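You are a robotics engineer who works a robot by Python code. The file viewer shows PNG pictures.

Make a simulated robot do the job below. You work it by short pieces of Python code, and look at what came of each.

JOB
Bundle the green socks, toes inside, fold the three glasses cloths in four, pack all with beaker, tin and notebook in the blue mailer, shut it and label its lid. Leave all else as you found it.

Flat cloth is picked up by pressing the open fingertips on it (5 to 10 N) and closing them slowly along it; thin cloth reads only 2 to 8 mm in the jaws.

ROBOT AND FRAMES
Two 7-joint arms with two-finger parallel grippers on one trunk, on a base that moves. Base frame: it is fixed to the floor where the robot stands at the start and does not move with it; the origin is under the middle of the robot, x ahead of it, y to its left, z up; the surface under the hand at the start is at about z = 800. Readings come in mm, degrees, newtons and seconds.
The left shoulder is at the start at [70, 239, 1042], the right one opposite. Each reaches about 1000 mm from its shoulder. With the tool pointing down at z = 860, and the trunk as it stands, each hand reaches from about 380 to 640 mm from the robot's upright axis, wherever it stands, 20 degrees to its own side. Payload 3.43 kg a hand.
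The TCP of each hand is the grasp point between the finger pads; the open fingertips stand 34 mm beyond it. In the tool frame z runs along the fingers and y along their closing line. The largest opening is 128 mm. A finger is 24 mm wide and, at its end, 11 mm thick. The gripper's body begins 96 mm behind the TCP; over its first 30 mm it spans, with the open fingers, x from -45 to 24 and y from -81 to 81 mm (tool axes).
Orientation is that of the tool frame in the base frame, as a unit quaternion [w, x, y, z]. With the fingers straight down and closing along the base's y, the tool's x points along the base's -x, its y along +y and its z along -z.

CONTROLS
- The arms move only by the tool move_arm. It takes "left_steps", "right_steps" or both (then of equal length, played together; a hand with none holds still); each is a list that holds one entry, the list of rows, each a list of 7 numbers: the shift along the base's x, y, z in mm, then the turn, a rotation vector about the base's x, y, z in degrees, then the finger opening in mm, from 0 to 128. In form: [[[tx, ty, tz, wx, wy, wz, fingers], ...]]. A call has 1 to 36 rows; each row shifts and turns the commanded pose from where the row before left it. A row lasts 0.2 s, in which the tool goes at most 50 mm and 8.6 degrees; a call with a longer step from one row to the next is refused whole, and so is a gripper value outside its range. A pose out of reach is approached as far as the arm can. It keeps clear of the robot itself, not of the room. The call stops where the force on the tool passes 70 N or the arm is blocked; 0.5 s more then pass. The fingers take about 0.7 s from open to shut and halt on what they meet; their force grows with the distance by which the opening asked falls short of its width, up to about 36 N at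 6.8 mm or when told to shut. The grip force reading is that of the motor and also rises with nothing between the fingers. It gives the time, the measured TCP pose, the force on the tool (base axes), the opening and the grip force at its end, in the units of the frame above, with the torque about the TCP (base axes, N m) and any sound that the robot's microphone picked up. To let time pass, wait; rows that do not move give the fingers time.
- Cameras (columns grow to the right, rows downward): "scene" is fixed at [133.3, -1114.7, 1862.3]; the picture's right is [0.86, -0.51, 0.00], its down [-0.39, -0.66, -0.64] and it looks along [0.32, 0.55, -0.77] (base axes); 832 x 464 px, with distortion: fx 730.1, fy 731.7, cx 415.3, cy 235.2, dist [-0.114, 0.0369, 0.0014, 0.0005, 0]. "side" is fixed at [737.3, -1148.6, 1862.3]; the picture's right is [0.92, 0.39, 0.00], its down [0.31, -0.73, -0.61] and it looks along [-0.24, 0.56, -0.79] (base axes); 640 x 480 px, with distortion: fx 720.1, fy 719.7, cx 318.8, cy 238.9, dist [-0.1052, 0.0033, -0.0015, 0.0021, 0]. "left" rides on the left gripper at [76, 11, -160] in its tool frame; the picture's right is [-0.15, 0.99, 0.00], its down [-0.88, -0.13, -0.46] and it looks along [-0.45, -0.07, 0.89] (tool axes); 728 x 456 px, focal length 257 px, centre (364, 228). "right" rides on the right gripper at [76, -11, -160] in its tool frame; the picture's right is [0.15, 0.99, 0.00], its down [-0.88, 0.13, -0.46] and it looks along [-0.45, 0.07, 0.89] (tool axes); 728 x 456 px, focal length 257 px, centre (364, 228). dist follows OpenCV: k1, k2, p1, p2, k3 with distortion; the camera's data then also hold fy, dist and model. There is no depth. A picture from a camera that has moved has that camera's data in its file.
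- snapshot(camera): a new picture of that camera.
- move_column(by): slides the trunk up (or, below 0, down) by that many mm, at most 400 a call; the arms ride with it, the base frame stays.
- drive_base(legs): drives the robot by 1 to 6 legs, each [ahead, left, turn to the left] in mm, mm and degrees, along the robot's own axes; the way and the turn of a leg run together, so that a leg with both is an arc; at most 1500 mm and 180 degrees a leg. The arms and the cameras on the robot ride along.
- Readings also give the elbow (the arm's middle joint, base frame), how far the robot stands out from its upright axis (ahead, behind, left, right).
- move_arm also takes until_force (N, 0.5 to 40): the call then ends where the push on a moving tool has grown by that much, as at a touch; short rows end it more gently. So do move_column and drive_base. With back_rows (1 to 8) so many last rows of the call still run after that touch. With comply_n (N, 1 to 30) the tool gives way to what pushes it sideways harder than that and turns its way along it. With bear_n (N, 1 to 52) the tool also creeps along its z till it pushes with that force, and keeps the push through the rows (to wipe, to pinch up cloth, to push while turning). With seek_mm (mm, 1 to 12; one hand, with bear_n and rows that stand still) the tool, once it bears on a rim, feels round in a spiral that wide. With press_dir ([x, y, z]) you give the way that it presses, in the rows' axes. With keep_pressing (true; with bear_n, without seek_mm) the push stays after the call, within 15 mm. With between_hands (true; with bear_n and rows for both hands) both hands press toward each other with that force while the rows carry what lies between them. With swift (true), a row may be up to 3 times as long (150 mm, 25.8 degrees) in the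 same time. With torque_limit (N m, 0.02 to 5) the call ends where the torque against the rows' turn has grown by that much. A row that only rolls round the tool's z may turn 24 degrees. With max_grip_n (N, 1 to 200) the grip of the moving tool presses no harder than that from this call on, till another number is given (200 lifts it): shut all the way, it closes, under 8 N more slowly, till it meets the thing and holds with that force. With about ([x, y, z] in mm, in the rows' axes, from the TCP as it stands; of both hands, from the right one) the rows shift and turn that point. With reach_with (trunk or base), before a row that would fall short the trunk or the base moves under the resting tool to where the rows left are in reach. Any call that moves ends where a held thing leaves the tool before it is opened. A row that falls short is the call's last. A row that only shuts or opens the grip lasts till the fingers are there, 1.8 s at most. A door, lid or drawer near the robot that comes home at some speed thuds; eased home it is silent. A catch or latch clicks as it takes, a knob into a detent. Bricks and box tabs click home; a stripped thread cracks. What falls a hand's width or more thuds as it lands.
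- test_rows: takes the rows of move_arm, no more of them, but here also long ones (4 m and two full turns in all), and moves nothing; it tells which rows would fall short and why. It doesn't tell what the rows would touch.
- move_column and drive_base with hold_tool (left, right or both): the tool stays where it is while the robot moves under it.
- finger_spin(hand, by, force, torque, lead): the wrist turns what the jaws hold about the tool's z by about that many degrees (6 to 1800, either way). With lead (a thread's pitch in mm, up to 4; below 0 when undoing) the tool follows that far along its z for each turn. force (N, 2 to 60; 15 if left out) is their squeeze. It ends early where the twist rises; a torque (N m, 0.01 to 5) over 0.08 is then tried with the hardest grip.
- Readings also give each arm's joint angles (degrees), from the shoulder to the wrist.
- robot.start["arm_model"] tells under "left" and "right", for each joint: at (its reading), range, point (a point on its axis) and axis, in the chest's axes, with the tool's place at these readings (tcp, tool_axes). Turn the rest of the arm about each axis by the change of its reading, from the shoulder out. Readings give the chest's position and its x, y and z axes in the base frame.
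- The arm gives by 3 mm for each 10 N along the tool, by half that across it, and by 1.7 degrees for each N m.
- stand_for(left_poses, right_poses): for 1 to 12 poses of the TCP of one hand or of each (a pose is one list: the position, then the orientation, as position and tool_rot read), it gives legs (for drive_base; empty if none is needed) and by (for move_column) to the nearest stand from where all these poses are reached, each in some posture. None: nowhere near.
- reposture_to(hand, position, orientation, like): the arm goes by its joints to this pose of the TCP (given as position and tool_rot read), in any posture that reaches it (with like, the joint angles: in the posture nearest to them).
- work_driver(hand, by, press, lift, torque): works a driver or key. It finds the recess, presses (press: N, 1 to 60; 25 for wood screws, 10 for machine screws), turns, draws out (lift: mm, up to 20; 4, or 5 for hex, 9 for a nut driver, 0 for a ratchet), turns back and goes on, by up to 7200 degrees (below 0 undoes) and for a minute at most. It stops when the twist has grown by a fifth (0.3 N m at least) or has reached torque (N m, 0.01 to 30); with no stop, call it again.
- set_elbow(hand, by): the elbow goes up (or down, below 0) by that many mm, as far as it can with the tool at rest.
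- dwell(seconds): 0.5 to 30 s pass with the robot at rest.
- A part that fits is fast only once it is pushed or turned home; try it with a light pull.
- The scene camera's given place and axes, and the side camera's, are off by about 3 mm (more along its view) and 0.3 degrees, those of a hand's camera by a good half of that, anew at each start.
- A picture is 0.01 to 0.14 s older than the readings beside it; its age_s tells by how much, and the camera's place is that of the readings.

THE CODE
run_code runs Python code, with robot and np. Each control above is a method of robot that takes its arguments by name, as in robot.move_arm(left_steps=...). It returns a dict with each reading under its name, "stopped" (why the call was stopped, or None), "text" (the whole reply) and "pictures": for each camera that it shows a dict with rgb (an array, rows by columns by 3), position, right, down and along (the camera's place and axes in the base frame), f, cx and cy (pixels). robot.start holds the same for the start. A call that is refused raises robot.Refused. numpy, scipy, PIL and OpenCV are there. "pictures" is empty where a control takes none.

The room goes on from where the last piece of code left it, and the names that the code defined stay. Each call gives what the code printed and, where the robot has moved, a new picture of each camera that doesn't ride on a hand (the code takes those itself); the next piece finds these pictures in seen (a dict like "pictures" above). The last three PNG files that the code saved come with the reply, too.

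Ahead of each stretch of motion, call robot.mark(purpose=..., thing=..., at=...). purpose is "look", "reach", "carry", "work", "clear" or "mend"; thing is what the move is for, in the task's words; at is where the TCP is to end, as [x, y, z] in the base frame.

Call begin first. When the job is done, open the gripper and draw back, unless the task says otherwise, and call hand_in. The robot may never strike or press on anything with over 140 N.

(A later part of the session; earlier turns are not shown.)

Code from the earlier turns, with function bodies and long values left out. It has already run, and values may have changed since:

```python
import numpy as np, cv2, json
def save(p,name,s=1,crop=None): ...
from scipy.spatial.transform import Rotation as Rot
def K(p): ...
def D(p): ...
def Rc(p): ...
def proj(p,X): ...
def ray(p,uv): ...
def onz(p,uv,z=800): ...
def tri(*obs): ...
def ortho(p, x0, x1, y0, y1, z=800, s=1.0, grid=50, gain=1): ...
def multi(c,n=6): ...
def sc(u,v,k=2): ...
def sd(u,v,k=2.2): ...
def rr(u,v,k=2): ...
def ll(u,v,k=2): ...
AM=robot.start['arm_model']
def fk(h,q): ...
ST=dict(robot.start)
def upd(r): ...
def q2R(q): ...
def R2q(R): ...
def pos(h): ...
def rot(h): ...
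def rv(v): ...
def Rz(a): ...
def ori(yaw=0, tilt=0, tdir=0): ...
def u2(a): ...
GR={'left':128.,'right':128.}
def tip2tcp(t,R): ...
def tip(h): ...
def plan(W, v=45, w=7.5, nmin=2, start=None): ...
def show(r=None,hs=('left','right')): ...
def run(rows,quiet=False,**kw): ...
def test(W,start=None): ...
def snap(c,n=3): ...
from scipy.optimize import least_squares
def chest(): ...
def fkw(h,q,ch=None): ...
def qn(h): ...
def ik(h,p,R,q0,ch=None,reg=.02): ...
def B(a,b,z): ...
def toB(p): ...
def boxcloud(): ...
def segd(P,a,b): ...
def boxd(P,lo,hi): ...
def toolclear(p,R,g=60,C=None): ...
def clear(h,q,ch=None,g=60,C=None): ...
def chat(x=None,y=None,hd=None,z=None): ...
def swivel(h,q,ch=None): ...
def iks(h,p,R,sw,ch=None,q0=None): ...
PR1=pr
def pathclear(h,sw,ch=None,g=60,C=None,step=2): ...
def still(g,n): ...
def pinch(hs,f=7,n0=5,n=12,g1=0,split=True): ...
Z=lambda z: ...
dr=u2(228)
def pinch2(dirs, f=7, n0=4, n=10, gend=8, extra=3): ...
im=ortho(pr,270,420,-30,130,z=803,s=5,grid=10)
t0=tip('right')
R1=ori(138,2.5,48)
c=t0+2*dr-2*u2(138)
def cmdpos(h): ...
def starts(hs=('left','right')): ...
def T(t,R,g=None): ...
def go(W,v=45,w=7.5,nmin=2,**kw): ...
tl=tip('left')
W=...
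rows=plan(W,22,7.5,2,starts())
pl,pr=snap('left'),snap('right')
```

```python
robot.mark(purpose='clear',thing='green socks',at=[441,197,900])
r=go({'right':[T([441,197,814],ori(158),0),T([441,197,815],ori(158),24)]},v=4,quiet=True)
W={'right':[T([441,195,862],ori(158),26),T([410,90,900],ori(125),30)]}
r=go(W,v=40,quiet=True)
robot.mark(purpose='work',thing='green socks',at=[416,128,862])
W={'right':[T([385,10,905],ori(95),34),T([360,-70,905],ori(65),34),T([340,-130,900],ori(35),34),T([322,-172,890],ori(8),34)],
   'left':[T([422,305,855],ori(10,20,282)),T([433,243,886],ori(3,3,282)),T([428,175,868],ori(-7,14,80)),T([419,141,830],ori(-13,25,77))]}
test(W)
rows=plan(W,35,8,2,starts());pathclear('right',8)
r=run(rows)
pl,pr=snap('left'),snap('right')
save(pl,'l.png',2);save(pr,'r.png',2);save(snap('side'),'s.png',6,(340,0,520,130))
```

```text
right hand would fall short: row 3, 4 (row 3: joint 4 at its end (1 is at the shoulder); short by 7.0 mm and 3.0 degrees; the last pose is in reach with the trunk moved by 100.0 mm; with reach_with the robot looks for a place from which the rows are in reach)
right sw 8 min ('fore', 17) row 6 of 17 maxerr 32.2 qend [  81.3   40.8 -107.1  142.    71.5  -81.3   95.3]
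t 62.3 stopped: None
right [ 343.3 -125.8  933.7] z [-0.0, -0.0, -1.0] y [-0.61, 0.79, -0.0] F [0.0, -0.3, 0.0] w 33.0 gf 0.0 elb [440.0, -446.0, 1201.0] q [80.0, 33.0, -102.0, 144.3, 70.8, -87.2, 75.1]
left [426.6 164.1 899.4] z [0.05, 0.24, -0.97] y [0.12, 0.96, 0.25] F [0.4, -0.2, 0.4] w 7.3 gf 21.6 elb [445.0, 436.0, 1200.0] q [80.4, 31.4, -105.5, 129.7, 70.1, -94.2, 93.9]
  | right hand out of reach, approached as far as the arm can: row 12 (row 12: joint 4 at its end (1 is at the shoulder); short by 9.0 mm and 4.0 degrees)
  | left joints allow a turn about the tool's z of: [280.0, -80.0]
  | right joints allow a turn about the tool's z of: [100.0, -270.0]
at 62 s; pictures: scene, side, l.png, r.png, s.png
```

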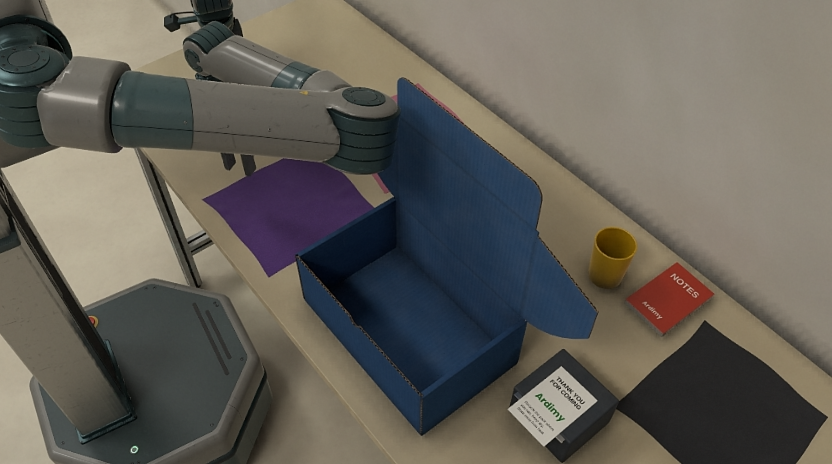

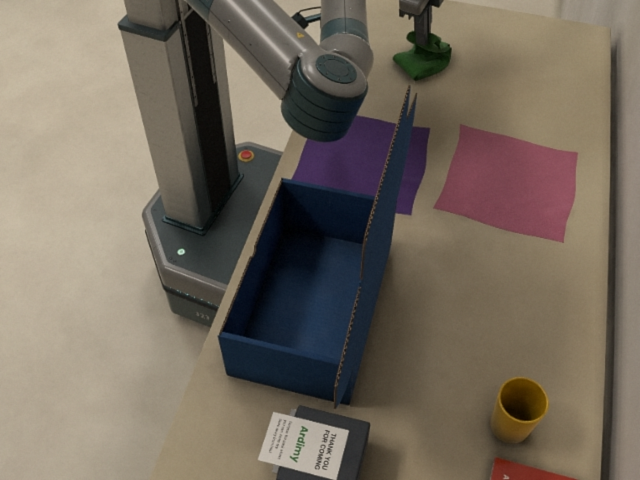

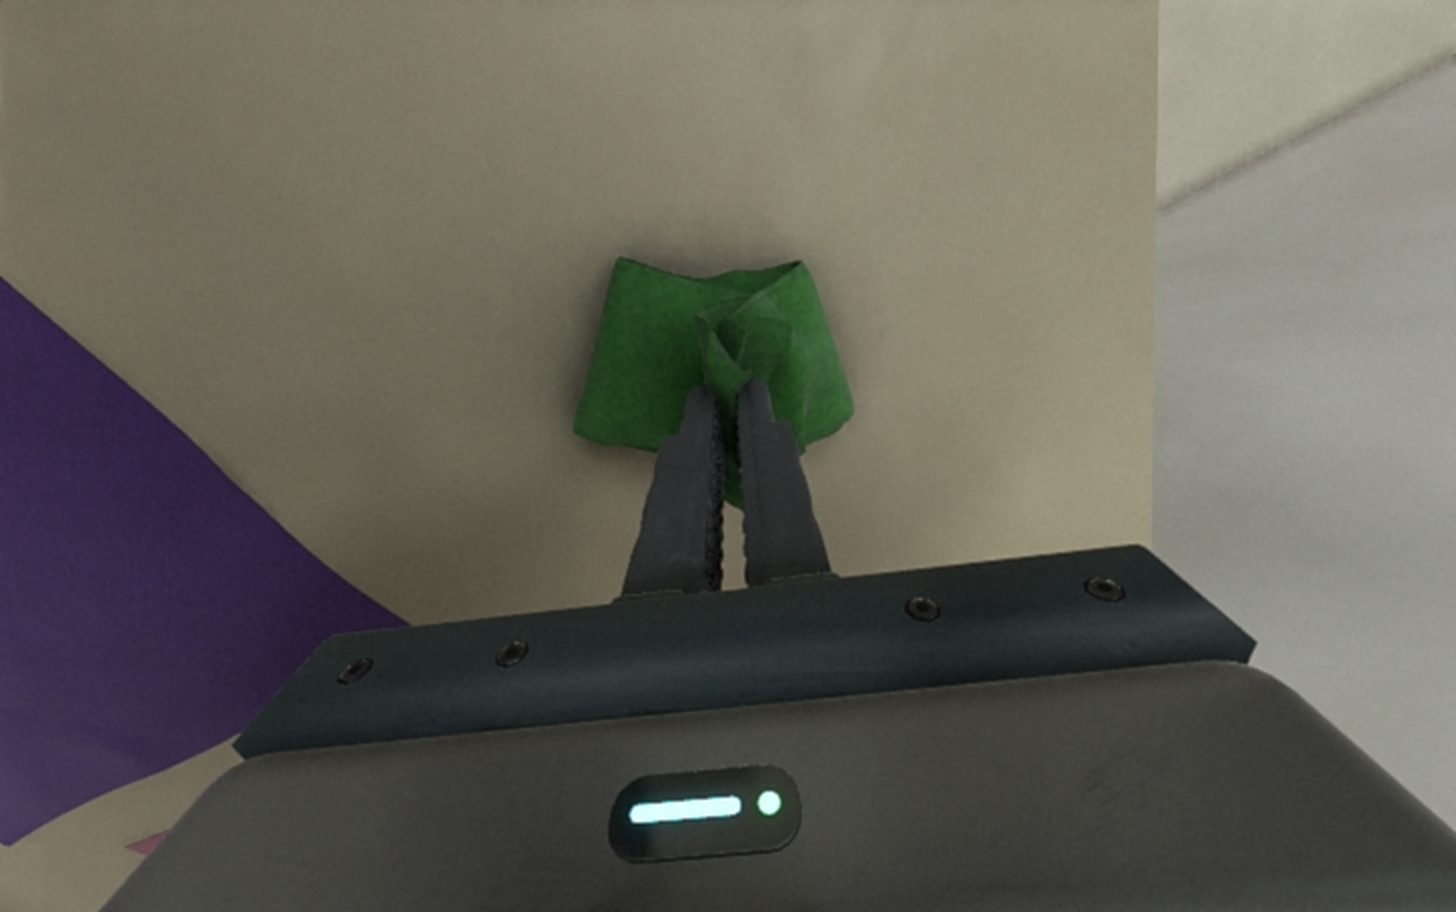

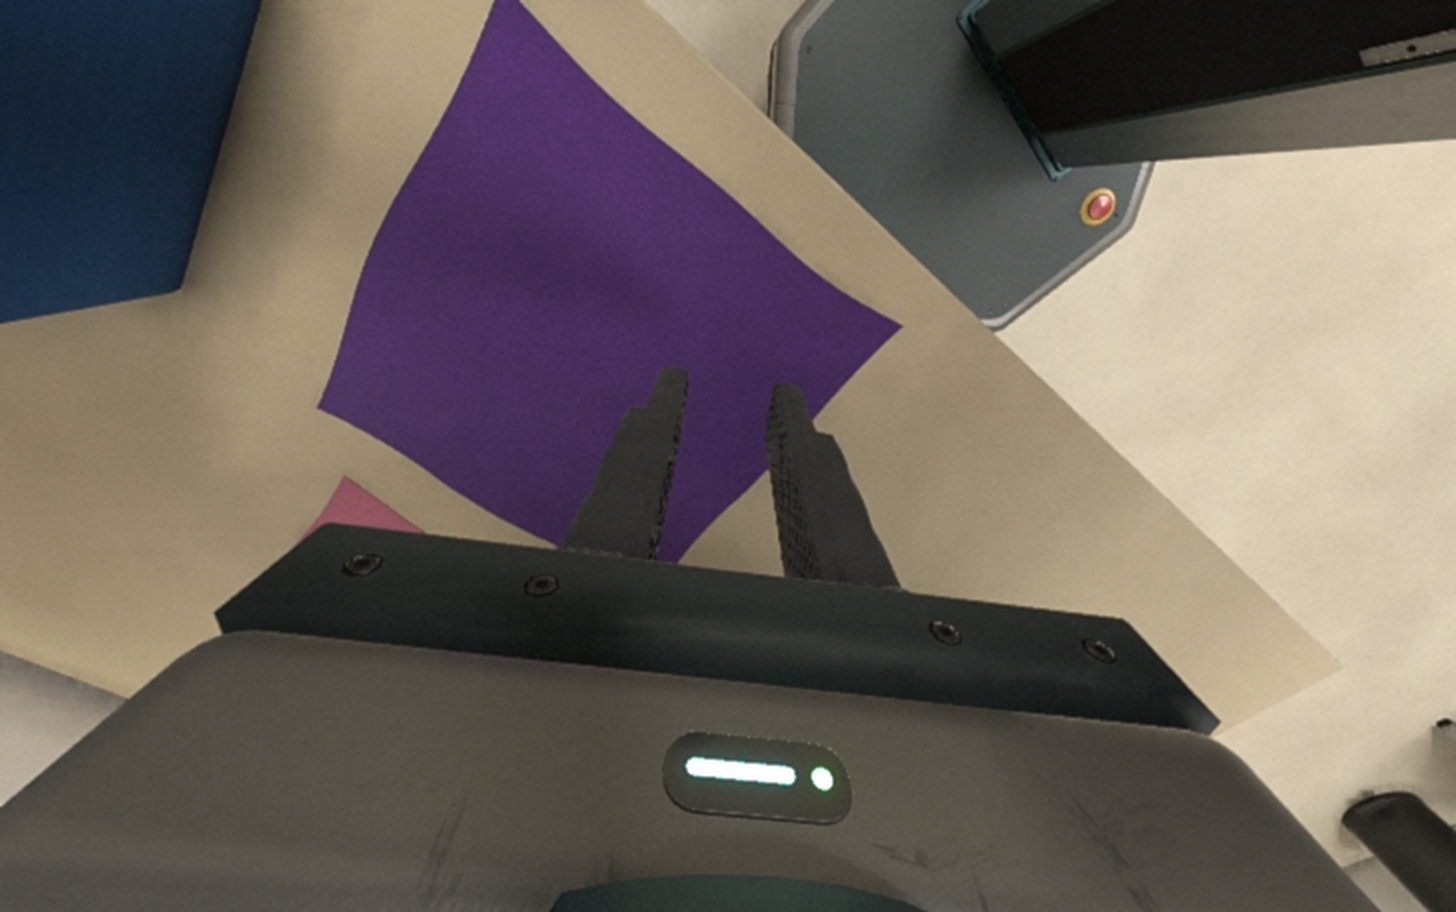

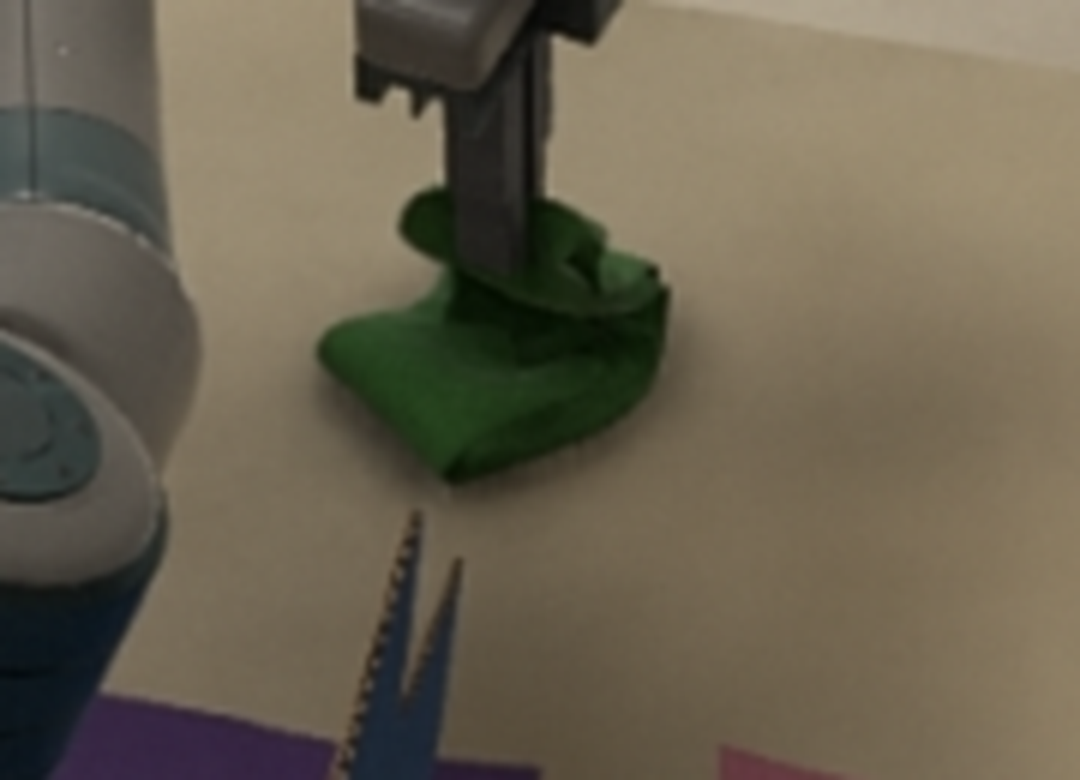

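```python
def sgo(W,v=45,w=7.5,nmin=2,minc=15,C=None,dry=False,**kw):
    rows=plan(W,v,w,nmin,starts());ok=True
    for h in W:
        p,Rs=plan.poses[h];q=qn(h);sw=swivel(h,q);out=[]
        for k in sorted(set(list(range(0,len(p),2))+[len(p)-1])):
            q,e=iks(h,p[k],Rs[k],sw,None,q);out.append((clear(h,q,None,rows[h][max(k-1,0)][6],C),k,e,q))
        m=min(out,key=lambda a:a[0][1]);print(h,'sw %.0f'%sw,'min',m[0],'row',m[1],'of',len(p),'maxerr',max(a[2] for a in out),'qend',out[-1][3])
        if m[0][1]<minc: ok=False
    if len(next(iter(rows.values())))<=36:
        t=robot.test_rows(**{h+'_steps':[x] for h,x in rows.items()})['text']
    else:
        t=test({h:[(plan.poses[h][0][k],plan.poses[h][1][k]) for k in np.linspace(1,len(plan.poses[h][0])-1,20).astype(int)] for h in W})['text']
    if 'every row' not in t: print(t);ok=False
    if dry: return ok
    if not ok: raise RuntimeError('not run')
    return run(rows,**kw)
robot.mark(purpose='work',thing='green socks',at=[416,128,858])
r=sgo({'left':[T([422,150,848],ori(-11,21,78)),T([419,141,826],ori(-13,25,77))]},v=15)
pl=snap('left')
save(pl,'l.png',2);save(snap('side'),'s.png',6,(340,0,520,130));save(ortho(pl,340,540,60,280,z=815,s=4,grid=20),'o.png')
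```

```text
left sw 6 min ('body', 252) row 5 of 6 maxerr 0.0 qend [  76.3   18.1 -111.   122.1   67.8 -101.5   96.4]
t 63.9 stopped: None
left [415.7 126.5 857. ] z [0.09, 0.41, -0.91] y [0.2, 0.88, 0.42] F [0.0, 0.6, 0.5] w 7.3 gf 20.5 elb [479.0, 336.0, 1184.0] q [79.7, 17.0, -114.6, 122.8, 69.4, -97.8, 98.6]
  | left joints allow a turn about the tool's z of: [280.0, -80.0]
at 64 s; pictures: scene, side, l.png, s.png, o.png
```

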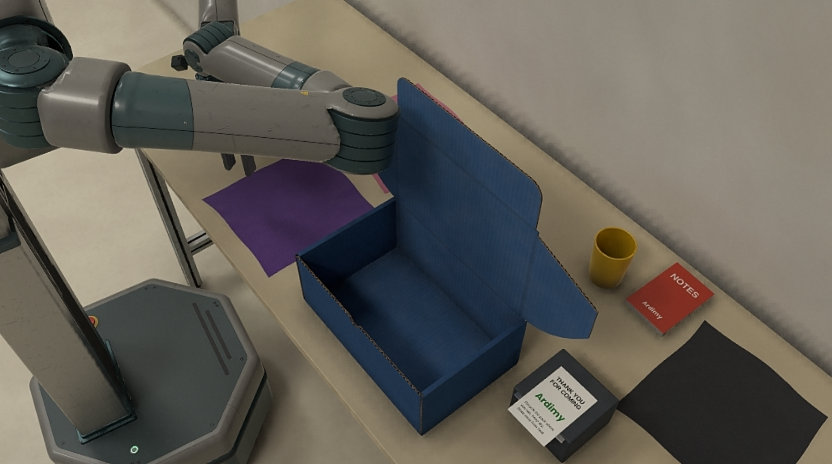

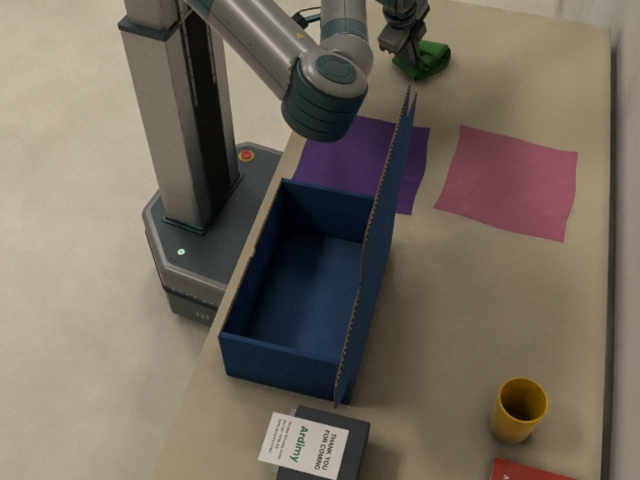

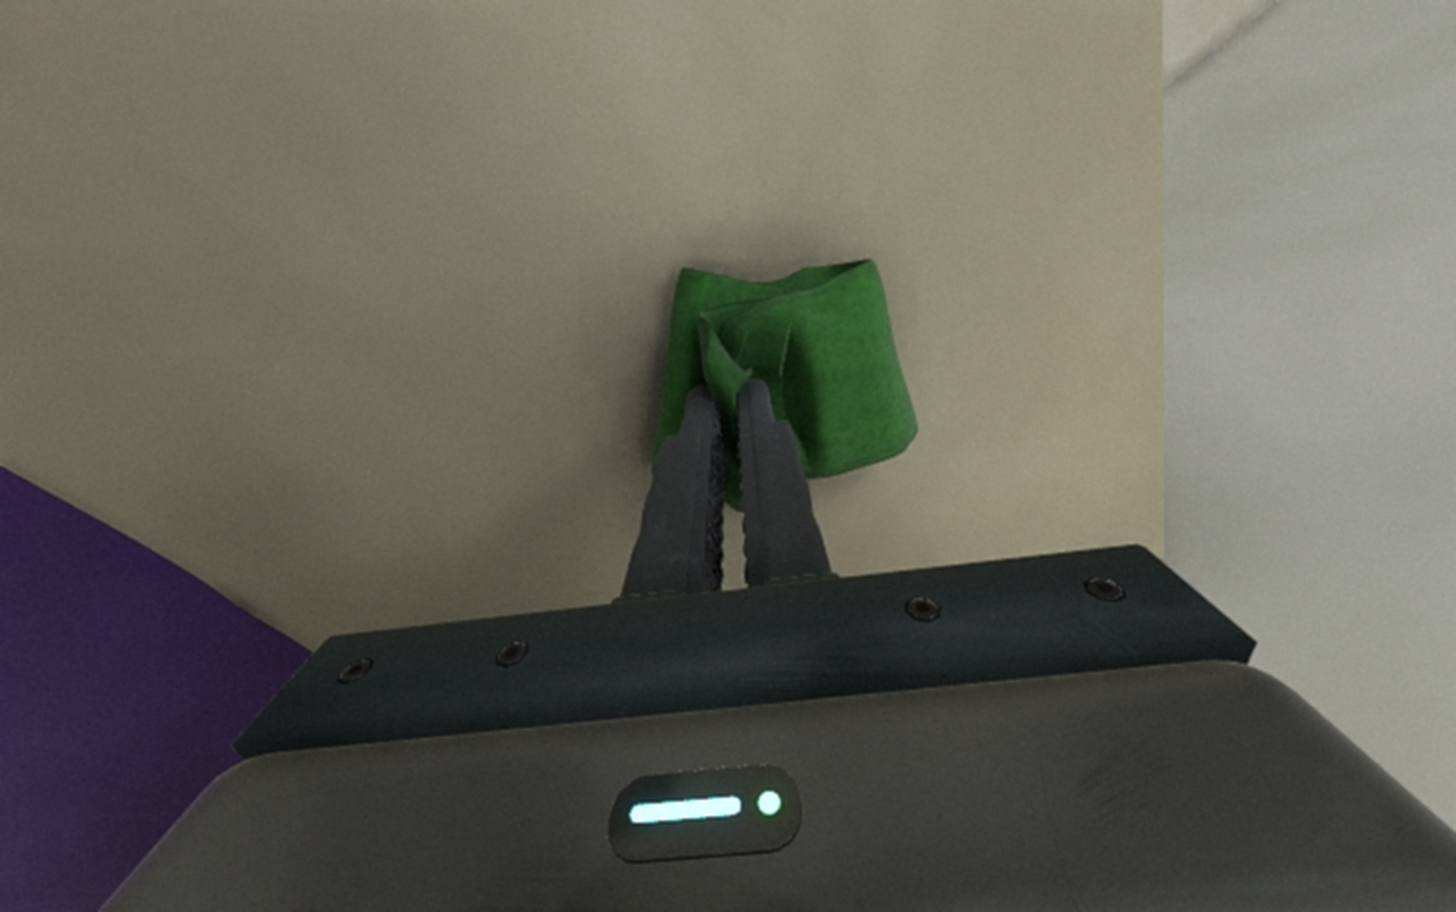

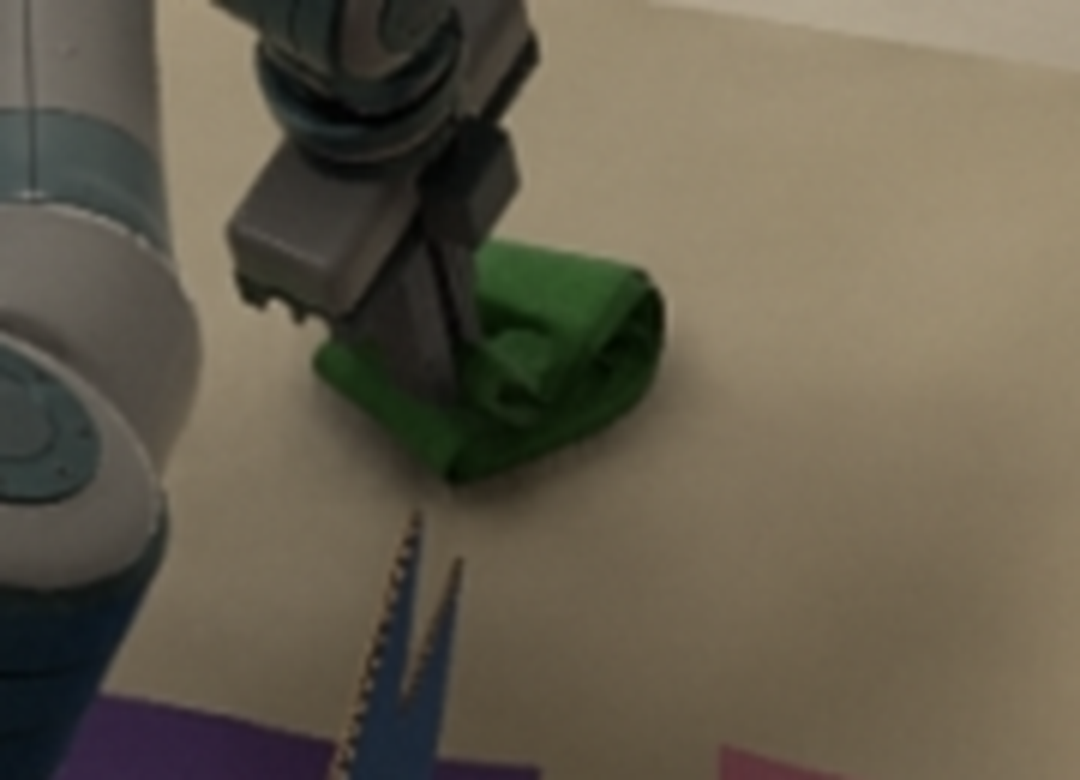

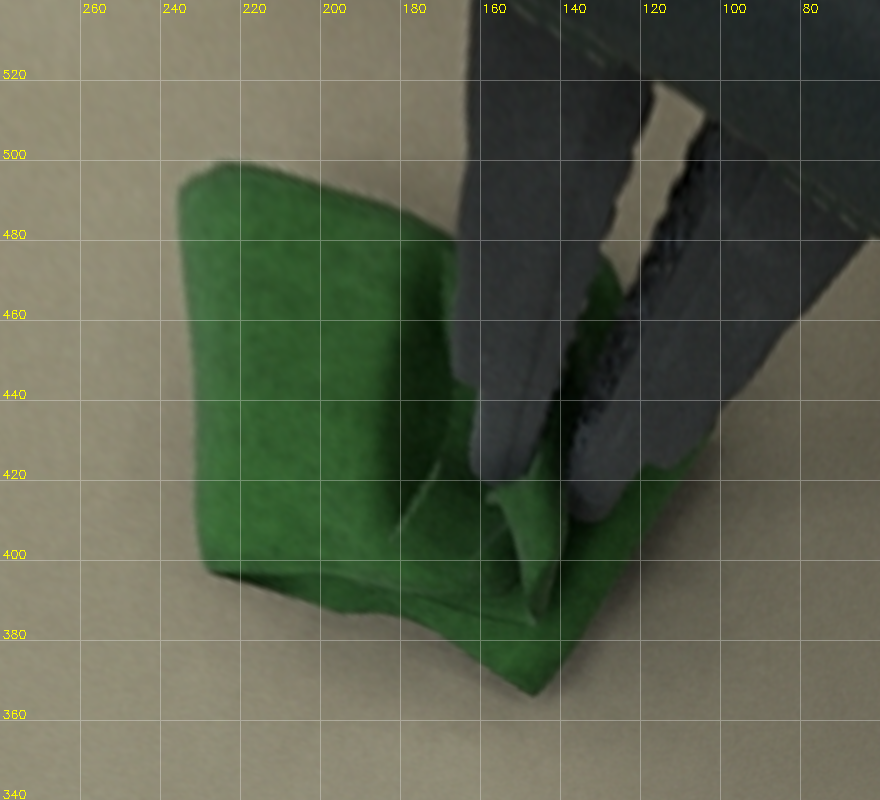

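```python
robot.mark(purpose='clear',thing='green socks',at=[420,100,920])
R1=rot('left')
r=go({'left':[T([418,139,817],R1,0),T([417,135,818],R1,26)]},v=4)
r=sgo({'left':[T([413,116,862],R1,28),T([415,70,905],ori(-45,8,77),34)]},v=35)
pl=snap('left')
save(pl,'l.png',2);save(snap('side'),'s.png',6,(340,0,520,130));save(ortho(pl,340,540,60,280,z=820,s=4,grid=20),'o.png')
for W in [{'left':[([550,55,900],ori(-90)),([550,55,835],ori(-90))],'right':[([550,-150,900],ori(90)),([550,-55,835],ori(90))]},
          {'left':[([550,55,900],ori(-90)),([550,48,835],ori(-90,8,-90))],'right':[([550,-150,900],ori(90)),([550,-48,835],ori(90,8,90))]},
          {'left':[([590,50,900],ori(-120)),([590,0,835],ori(-180))],'right':[([450,-130,900],ori(0)),([480,0,835],ori(0))]},
          {'left':[([590,50,900],ori(-120)),([583,0,835],ori(-180,8,180))],'right':[([450,-130,900],ori(0)),([487,0,835],ori(0,8,0))]}]: test(W)
```

```text
t 66.1 stopped: None
left [414.3 121.5 848.7] z [0.09, 0.41, -0.91] y [0.2, 0.88, 0.42] F [-0.5, 0.1, -0.3] w 26.2 gf 0.2 elb [479.0, 330.0, 1176.0] q [78.7, 16.2, -114.8, 121.7, 68.8, -97.7, 98.7]
  | left joints allow a turn about the tool's z of: [280.0, -80.0]
left sw 10 min ('body', 231) row 2 of 9 maxerr 0.0 qend [  88.7   19.2 -106.7  127.3   79.4  -85.2   64.4]
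t 68.1 stopped: None
left [413.5  65.6 938.5] z [0.03, 0.14, -0.99] y [0.71, 0.7, 0.12] F [-0.1, 0.3, 0.4] w 33.6 gf 0.1 elb [483.0, 354.0, 1245.0] q [87.5, 19.6, -105.2, 128.2, 78.7, -87.1, 64.8]
  | left joints allow a turn about the tool's z of: [240.0, -110.0]
every row is in reach
every row is in reach
every row is in reach
every row is in reach
at 68 s; pictures: scene, side, l.png, s.png, o.png
```

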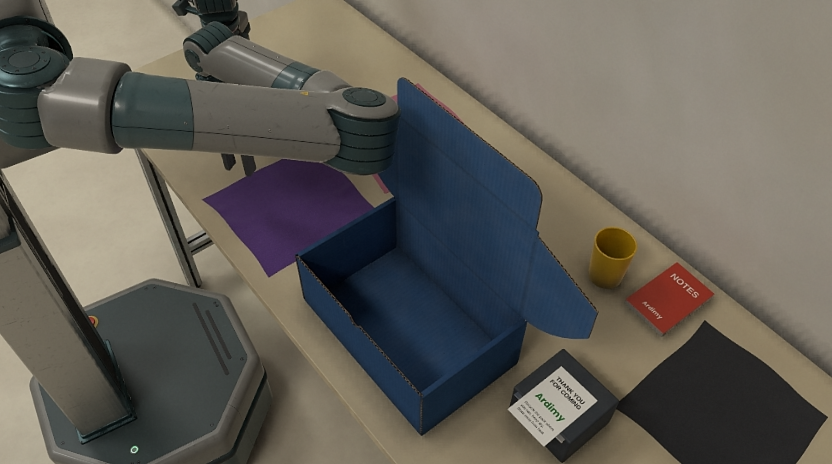

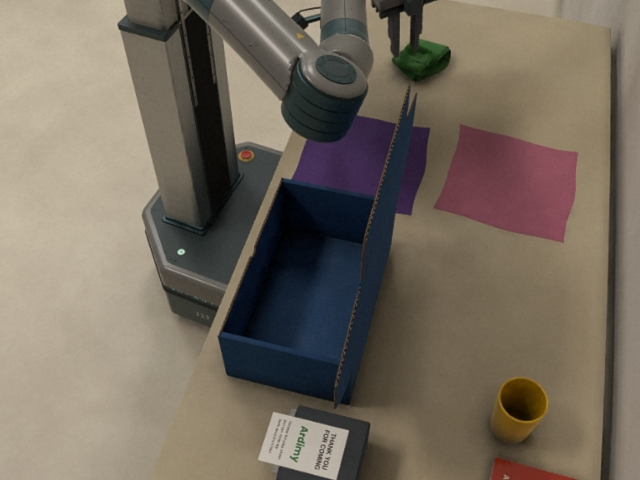

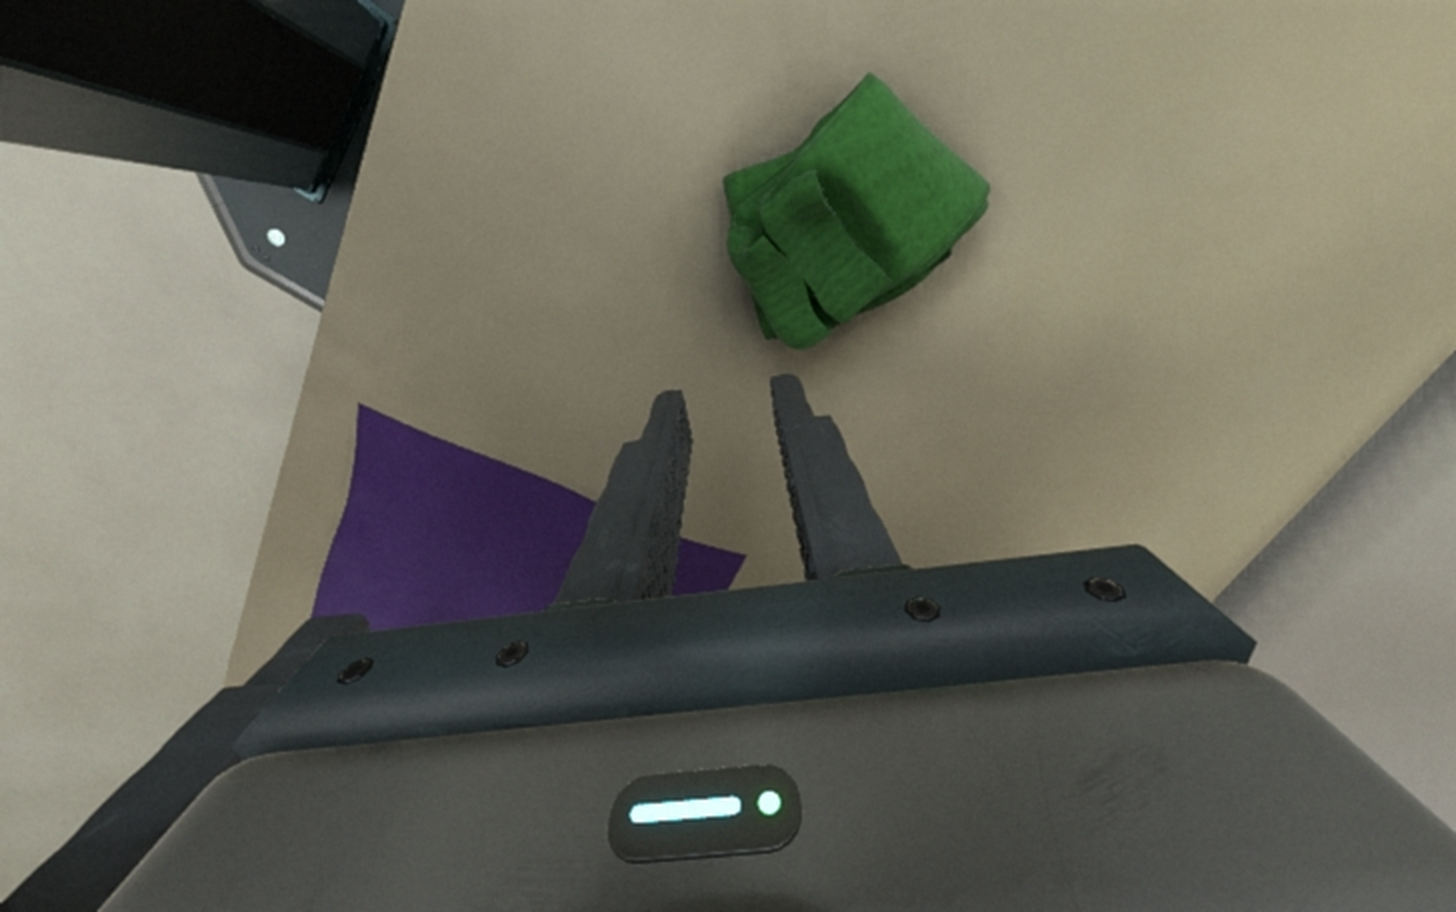

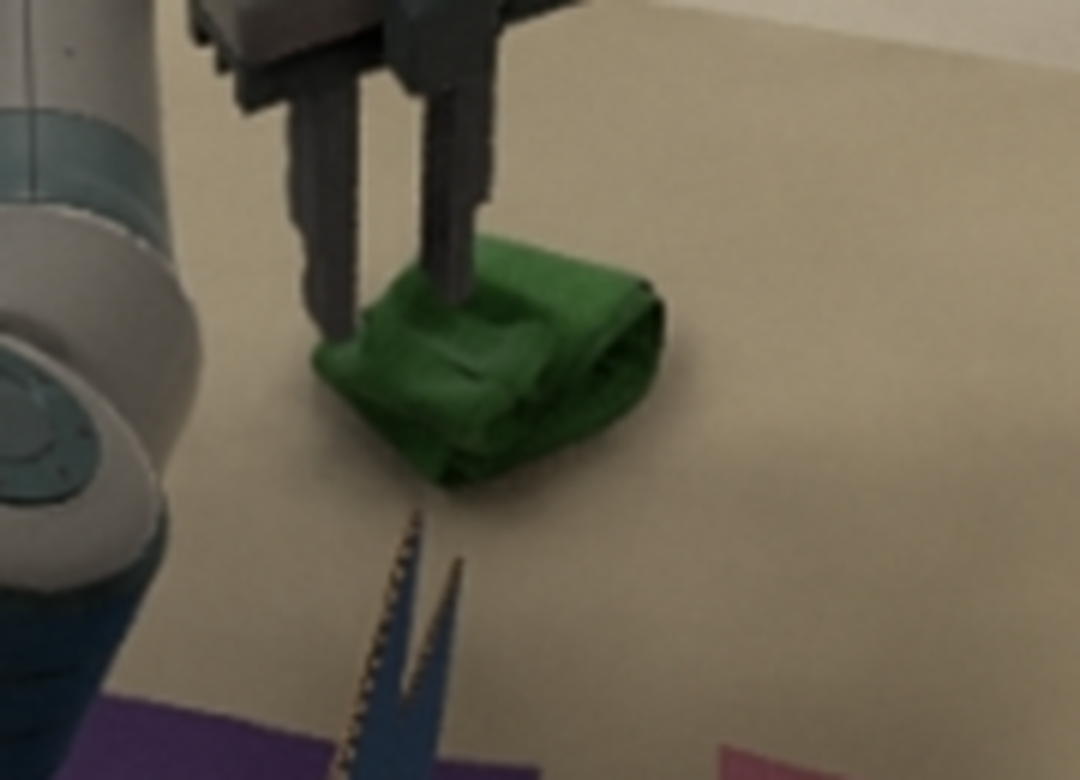

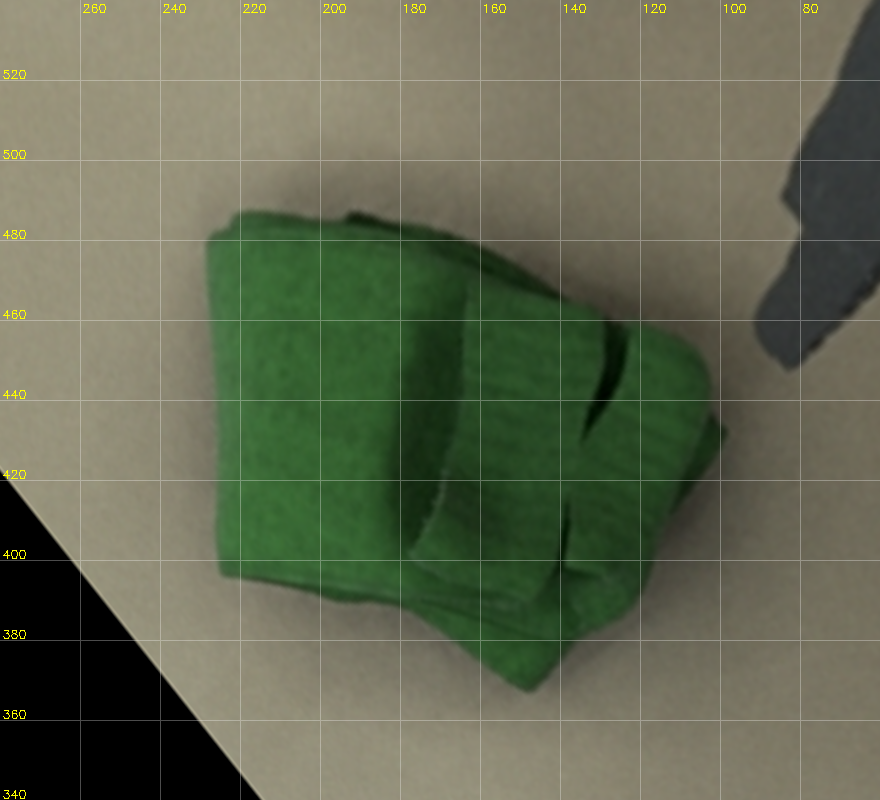

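```python
pr=snap('right')
print([onz(pr,(u/2,v/2),801) for u,v in[(903,325),(317,408)]],[onz(pl,(u/2,v/2),801) for u,v in[(358,402),(747,555)]])
print([onz(PR1,(u/2,v/2),801) for u,v in[(610,122),(880,120),(850,381),(633,383)]])
robot.mark(purpose='reach',thing='purple glasses cloth',at=[427,-275,860])
r=upd(robot.set_elbow(hand='right',by=120));show(r,['right']);print(swivel('right',qn('right')))
W={'right':[T([400,-225,885],ori(70),36),T([427,-275,840],ori(99),36)],'left':[T([402,-10,890],ori(-68),36),T([394,-64,840],ori(-81),36)]}
r=sgo(W,v=35)
pl,pr=snap('left'),snap('right')
save(np.hstack([ortho(pl,240,600,-340,0,z=801,s=2.2),ortho(pr,240,600,-340,0,z=801,s=2.2)]),'o.png')
```

```text
[array([265. , -66.6, 801. ]), array([ 552.1, -273.9,  801. ])] [array([267.4, -64.9, 801. ]), array([517.2, -27.2, 801. ])]
[array([ 304.1, -309.1,  801. ]), array([265.8, -64.9, 801. ]), array([512.8, -28. , 801. ]), array([ 552.1, -272. ,  801. ])]
t 69.6 stopped: None
right [ 343.5 -125.9  933.9] z [-0.0, -0.0, -1.0] y [-0.61, 0.79, -0.0] F [0.0, 0.0, 0.1] w 33.0 gf 0.0 elb [465.0, -403.0, 1315.0] q [98.7, 26.1, -123.4, 144.3, 69.7, -67.1, 82.6]
24.282096781350035
Traceback (most recent call last):
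  File "code30", line 8, in <module>
    r=sgo(W,v=35)
  File "code28", line 7, in sgo
    q,e=iks(h,p[k],Rs[k],sw,None,q);out.append((clear(h,q,None,rows[h][max(k-1,0)][6],C),k,e,q))
        ~~~^^^^^^^^^^^^^^^^^^^^^^^^
  File "code8", line 45, in iks
    s=least_squares(f,q0,bounds=(lo+2,hi-2));return s.x,round(float(np.linalg.norm(s.fun[:6])),1)
ValueError: Initial guess is outside of provided bounds
at 70 s; pictures: scene, side
```

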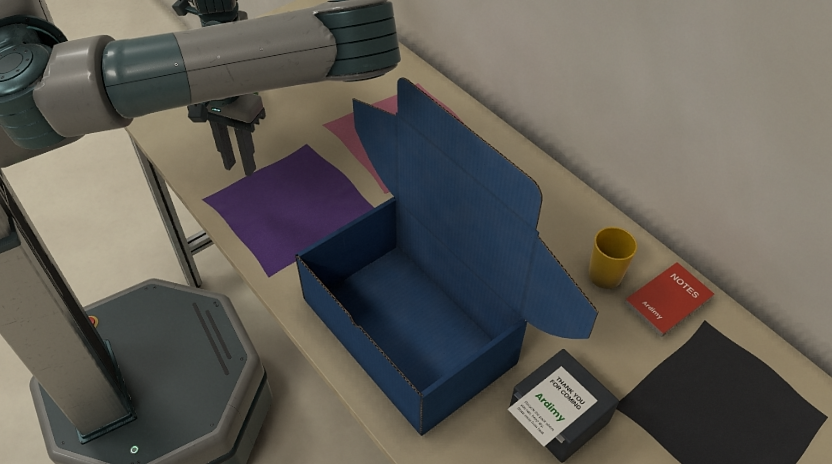

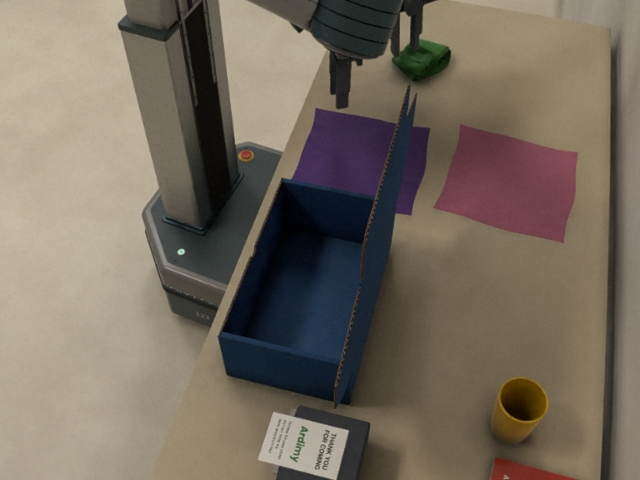

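```python
def iks(h,p,R,sw,ch=None,q0=None):
    lo,hi=np.array(AM[h]['range']).T;q0=np.array([110,20,-85,90,100,-90,40.]) if q0 is None else q0
    def f(q):
        a,Bm,_=fkw(h,q,ch);return np.r_[a-p,300*Rot.from_matrix(Bm@R.T).as_rotvec(),.3*(swivel(h,q,ch)-sw)]
    s=least_squares(f,np.clip(q0,lo+.1,hi-.1),bounds=(lo,hi));return s.x,round(float(np.linalg.norm(s.fun[:6])),1)
def boxpts(lo,hi,st=15):
    g=[np.linspace(a,b,max(2,int(np.ceil((b-a)/st))+1)) for a,b in zip(lo,hi)]
    return np.stack(np.meshgrid(*g),-1).reshape(-1,3)
def handcloud(p,R,g):
    th=np.linspace(0,2*np.pi,16,endpoint=False)
    cyl=np.array([[50*np.cos(t),50*np.sin(t),z] for t in th for z in(-175,-205,-236,-270)])
    Q=np.vstack([boxpts([-48,-81,-170],[28,81,-96]),boxpts([20,-35,-200],[100,35,-145]),boxpts([-12,g/2,-96],[12,g/2+14,34]),boxpts([-12,-g/2-14,-96],[12,-g/2,34]),cyl])
    return p+Q@R.T
def hh(pl_,Rl,gl,pr_,Rr,gr):
    d=toolclear(pr_,Rr,gr,handcloud(pl_,Rl,gl));k=min(d,key=d.get);return k,round(float(d[k]))
def sgo(W,v=45,w=7.5,nmin=2,minc=15,minh=8,C=None,dry=False,**kw):
    rows=plan(W,v,w,nmin,starts());ok=True;N=len(next(iter(rows.values())));ks=sorted(set(list(range(0,N+1,2))+[N]))
    for h in W:
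        p,Rs=plan.poses[h];q=qn(h);sw=swivel(h,q);out=[]
        for k in ks:
            q,e=iks(h,p[k],Rs[k],sw,None,q);out.append((clear(h,q,None,rows[h][max(k-1,0)][6],C),k,e,q))
        m=min(out,key=lambda a:a[0][1]);print(h,'sw %.0f'%sw,'min',m[0],'row',m[1],'of',N,'maxerr',max(a[2] for a in out),'qend',out[-1][3])
        if m[0][1]<minc: ok=False
    def at(h,k): return (plan.poses[h][0][k],plan.poses[h][1][k],rows[h][max(k-1,0)][6]) if h in W else (pos(h),rot(h),GR[h])
    m=min([(hh(*at('left',k),*at('right',k)),k) for k in ks],key=lambda a:a[0][1]);print('hands',m)
    if m[0][1]<minh: ok=False
    if N<=36: t=robot.test_rows(**{h+'_steps':[x] for h,x in rows.items()})['text']
    else: t=test({h:[(plan.poses[h][0][k],plan.poses[h][1][k]) for k in np.linspace(1,N,20).astype(int)] for h in W})['text']
    if 'every row' not in t: print(t);ok=False
    if dry: return ok
    if not ok: raise RuntimeError('not run')
    return run(rows,**kw)
r=sgo(W,v=35)
pl,pr=snap('left'),snap('right')
save(np.hstack([ortho(pl,240,600,-340,0,z=801,s=2.2),ortho(pr,240,600,-340,0,z=801,s=2.2)]),'o.png')
```

```text
right sw 24 min ('body', 23) row 10 of 10 maxerr 0.0 qend [  94.2   52.4 -127.1  129.7   68.9  -62.8  -17.4]
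left sw 8 min ('body', 164) row 10 of 10 maxerr 0.0 qend [  82.4    4.6 -109.7  115.    74.1  -75.2   32.8]
hands (('body', 25), 0)
t 72.8 stopped: None
right [ 426.5 -273.9  874.2] z [-0.0, 0.0, -1.0] y [-0.99, -0.16, -0.0] F [0.2, 0.4, 0.1] w 35.9 gf 0.2 elb [350.0, -566.0, 1266.0] q [92.3, 53.1, -124.2, 130.5, 68.5, -64.8, -17.2]
left [394.2 -64.4 874.1] z [-0.0, -0.0, -1.0] y [0.99, 0.16, -0.0] F [-0.1, 0.1, 0.6] w 36.5 gf 0.0 elb [493.0, 249.0, 1196.0] q [81.1, 5.4, -108.2, 115.7, 73.2, -76.9, 32.7]
  | left joints allow a turn about the tool's z of: [210.0, -160.0]
  | right joints allow a turn about the tool's z of: [200.0, -160.0]
at 73 s; pictures: scene, side, o.png
```

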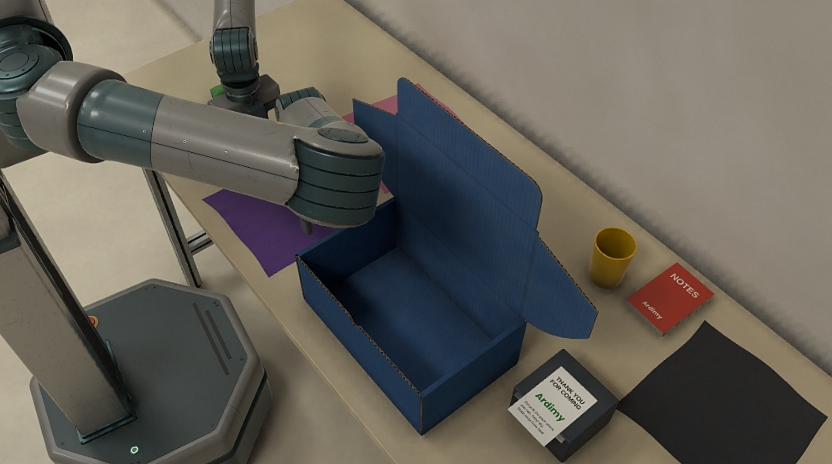

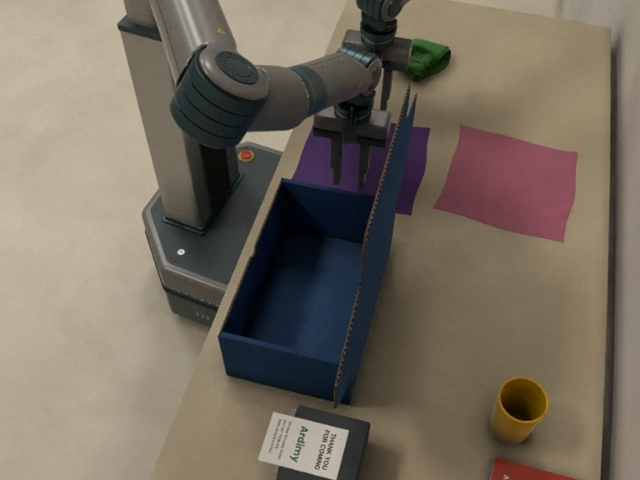

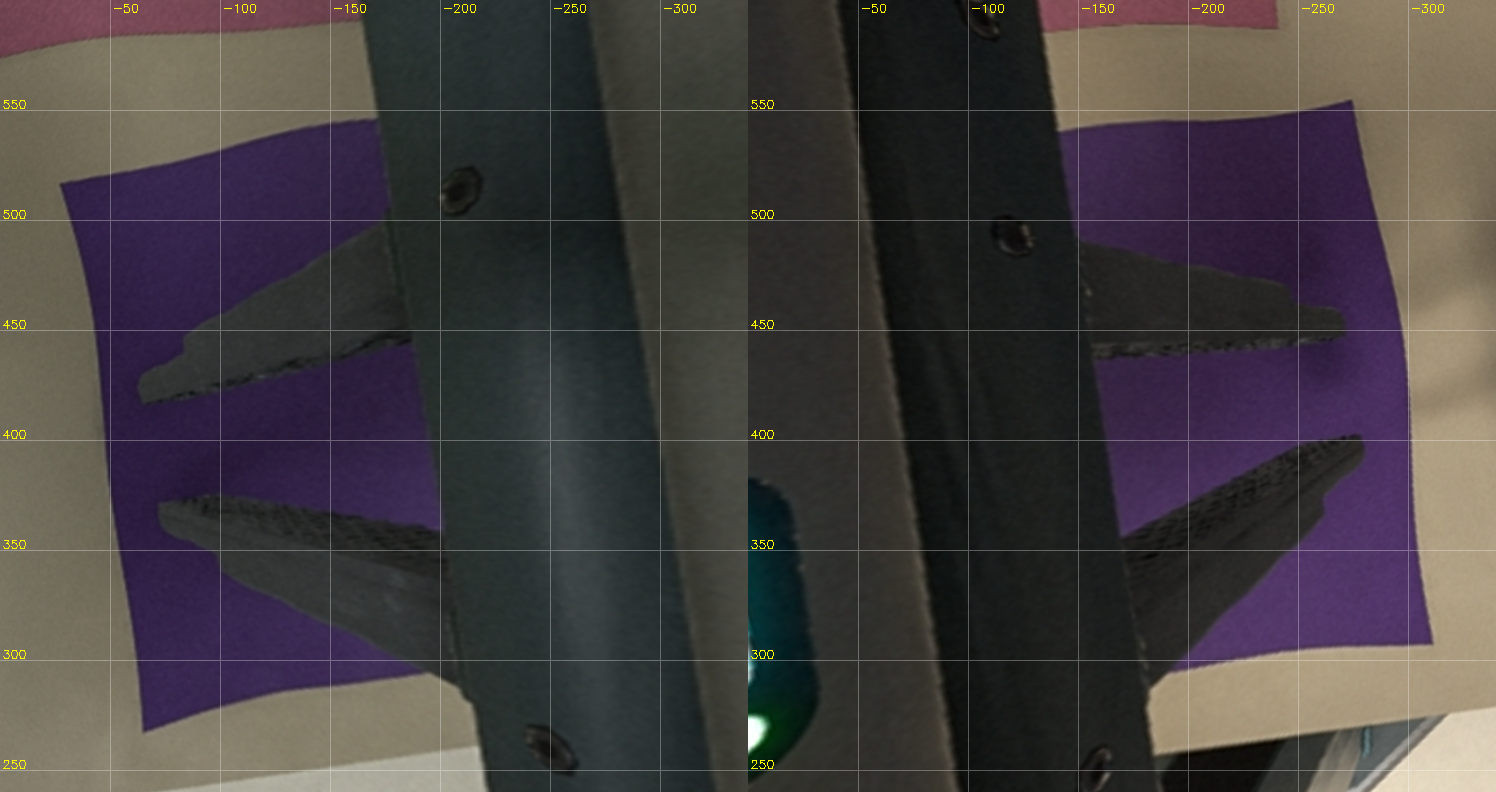

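```python
robot.mark(purpose='reach',thing='purple glasses cloth',at=[427,-278,836])
r=go({'right':[T([427,-278,805],ori(99),36)],'left':[T([396,-69,805],ori(-81),36)]},v=20,quiet=True)
robot.mark(purpose='work',thing='purple glasses cloth',at=[427,-278,835])
r=pinch2({'left':np.zeros(3),'right':np.zeros(3)},f=7,n0=5,n=9,gend=6)
pl,pr=snap('left'),snap('right')
save(pl,'l.png',2);save(pr,'r.png',2)
```

```text
t 79.6 stopped: None
left [395.3 -69.5 835.3] z [0.0, 0.0, -1.0] y [0.99, 0.16, 0.0] F [0.1, 1.3, 5.4] w 1.9 gf 36.6 elb [487.0, 241.0, 1169.0] q [77.4, 4.3, -110.6, 111.9, 69.4, -75.6, 31.6]
right [ 427.4 -277.6  834.9] z [0.0, 0.0, -1.0] y [-0.99, -0.16, -0.0] F [-0.5, -0.6, 9.0] w 1.9 gf 34.3 elb [353.0, -561.0, 1241.0] q [87.2, 52.2, -124.8, 126.9, 64.1, -62.4, -17.3]
  | left_mean force: [-0.14, 0.29, 6.5]
  | right_mean force: [0.02, -0.37, 6.43]
  | left joints allow a turn about the tool's z of: [210.0, -160.0]
  | right joints allow a turn about the tool's z of: [200.0, -160.0]
at 80 s; pictures: scene, side, l.png, r.png
```

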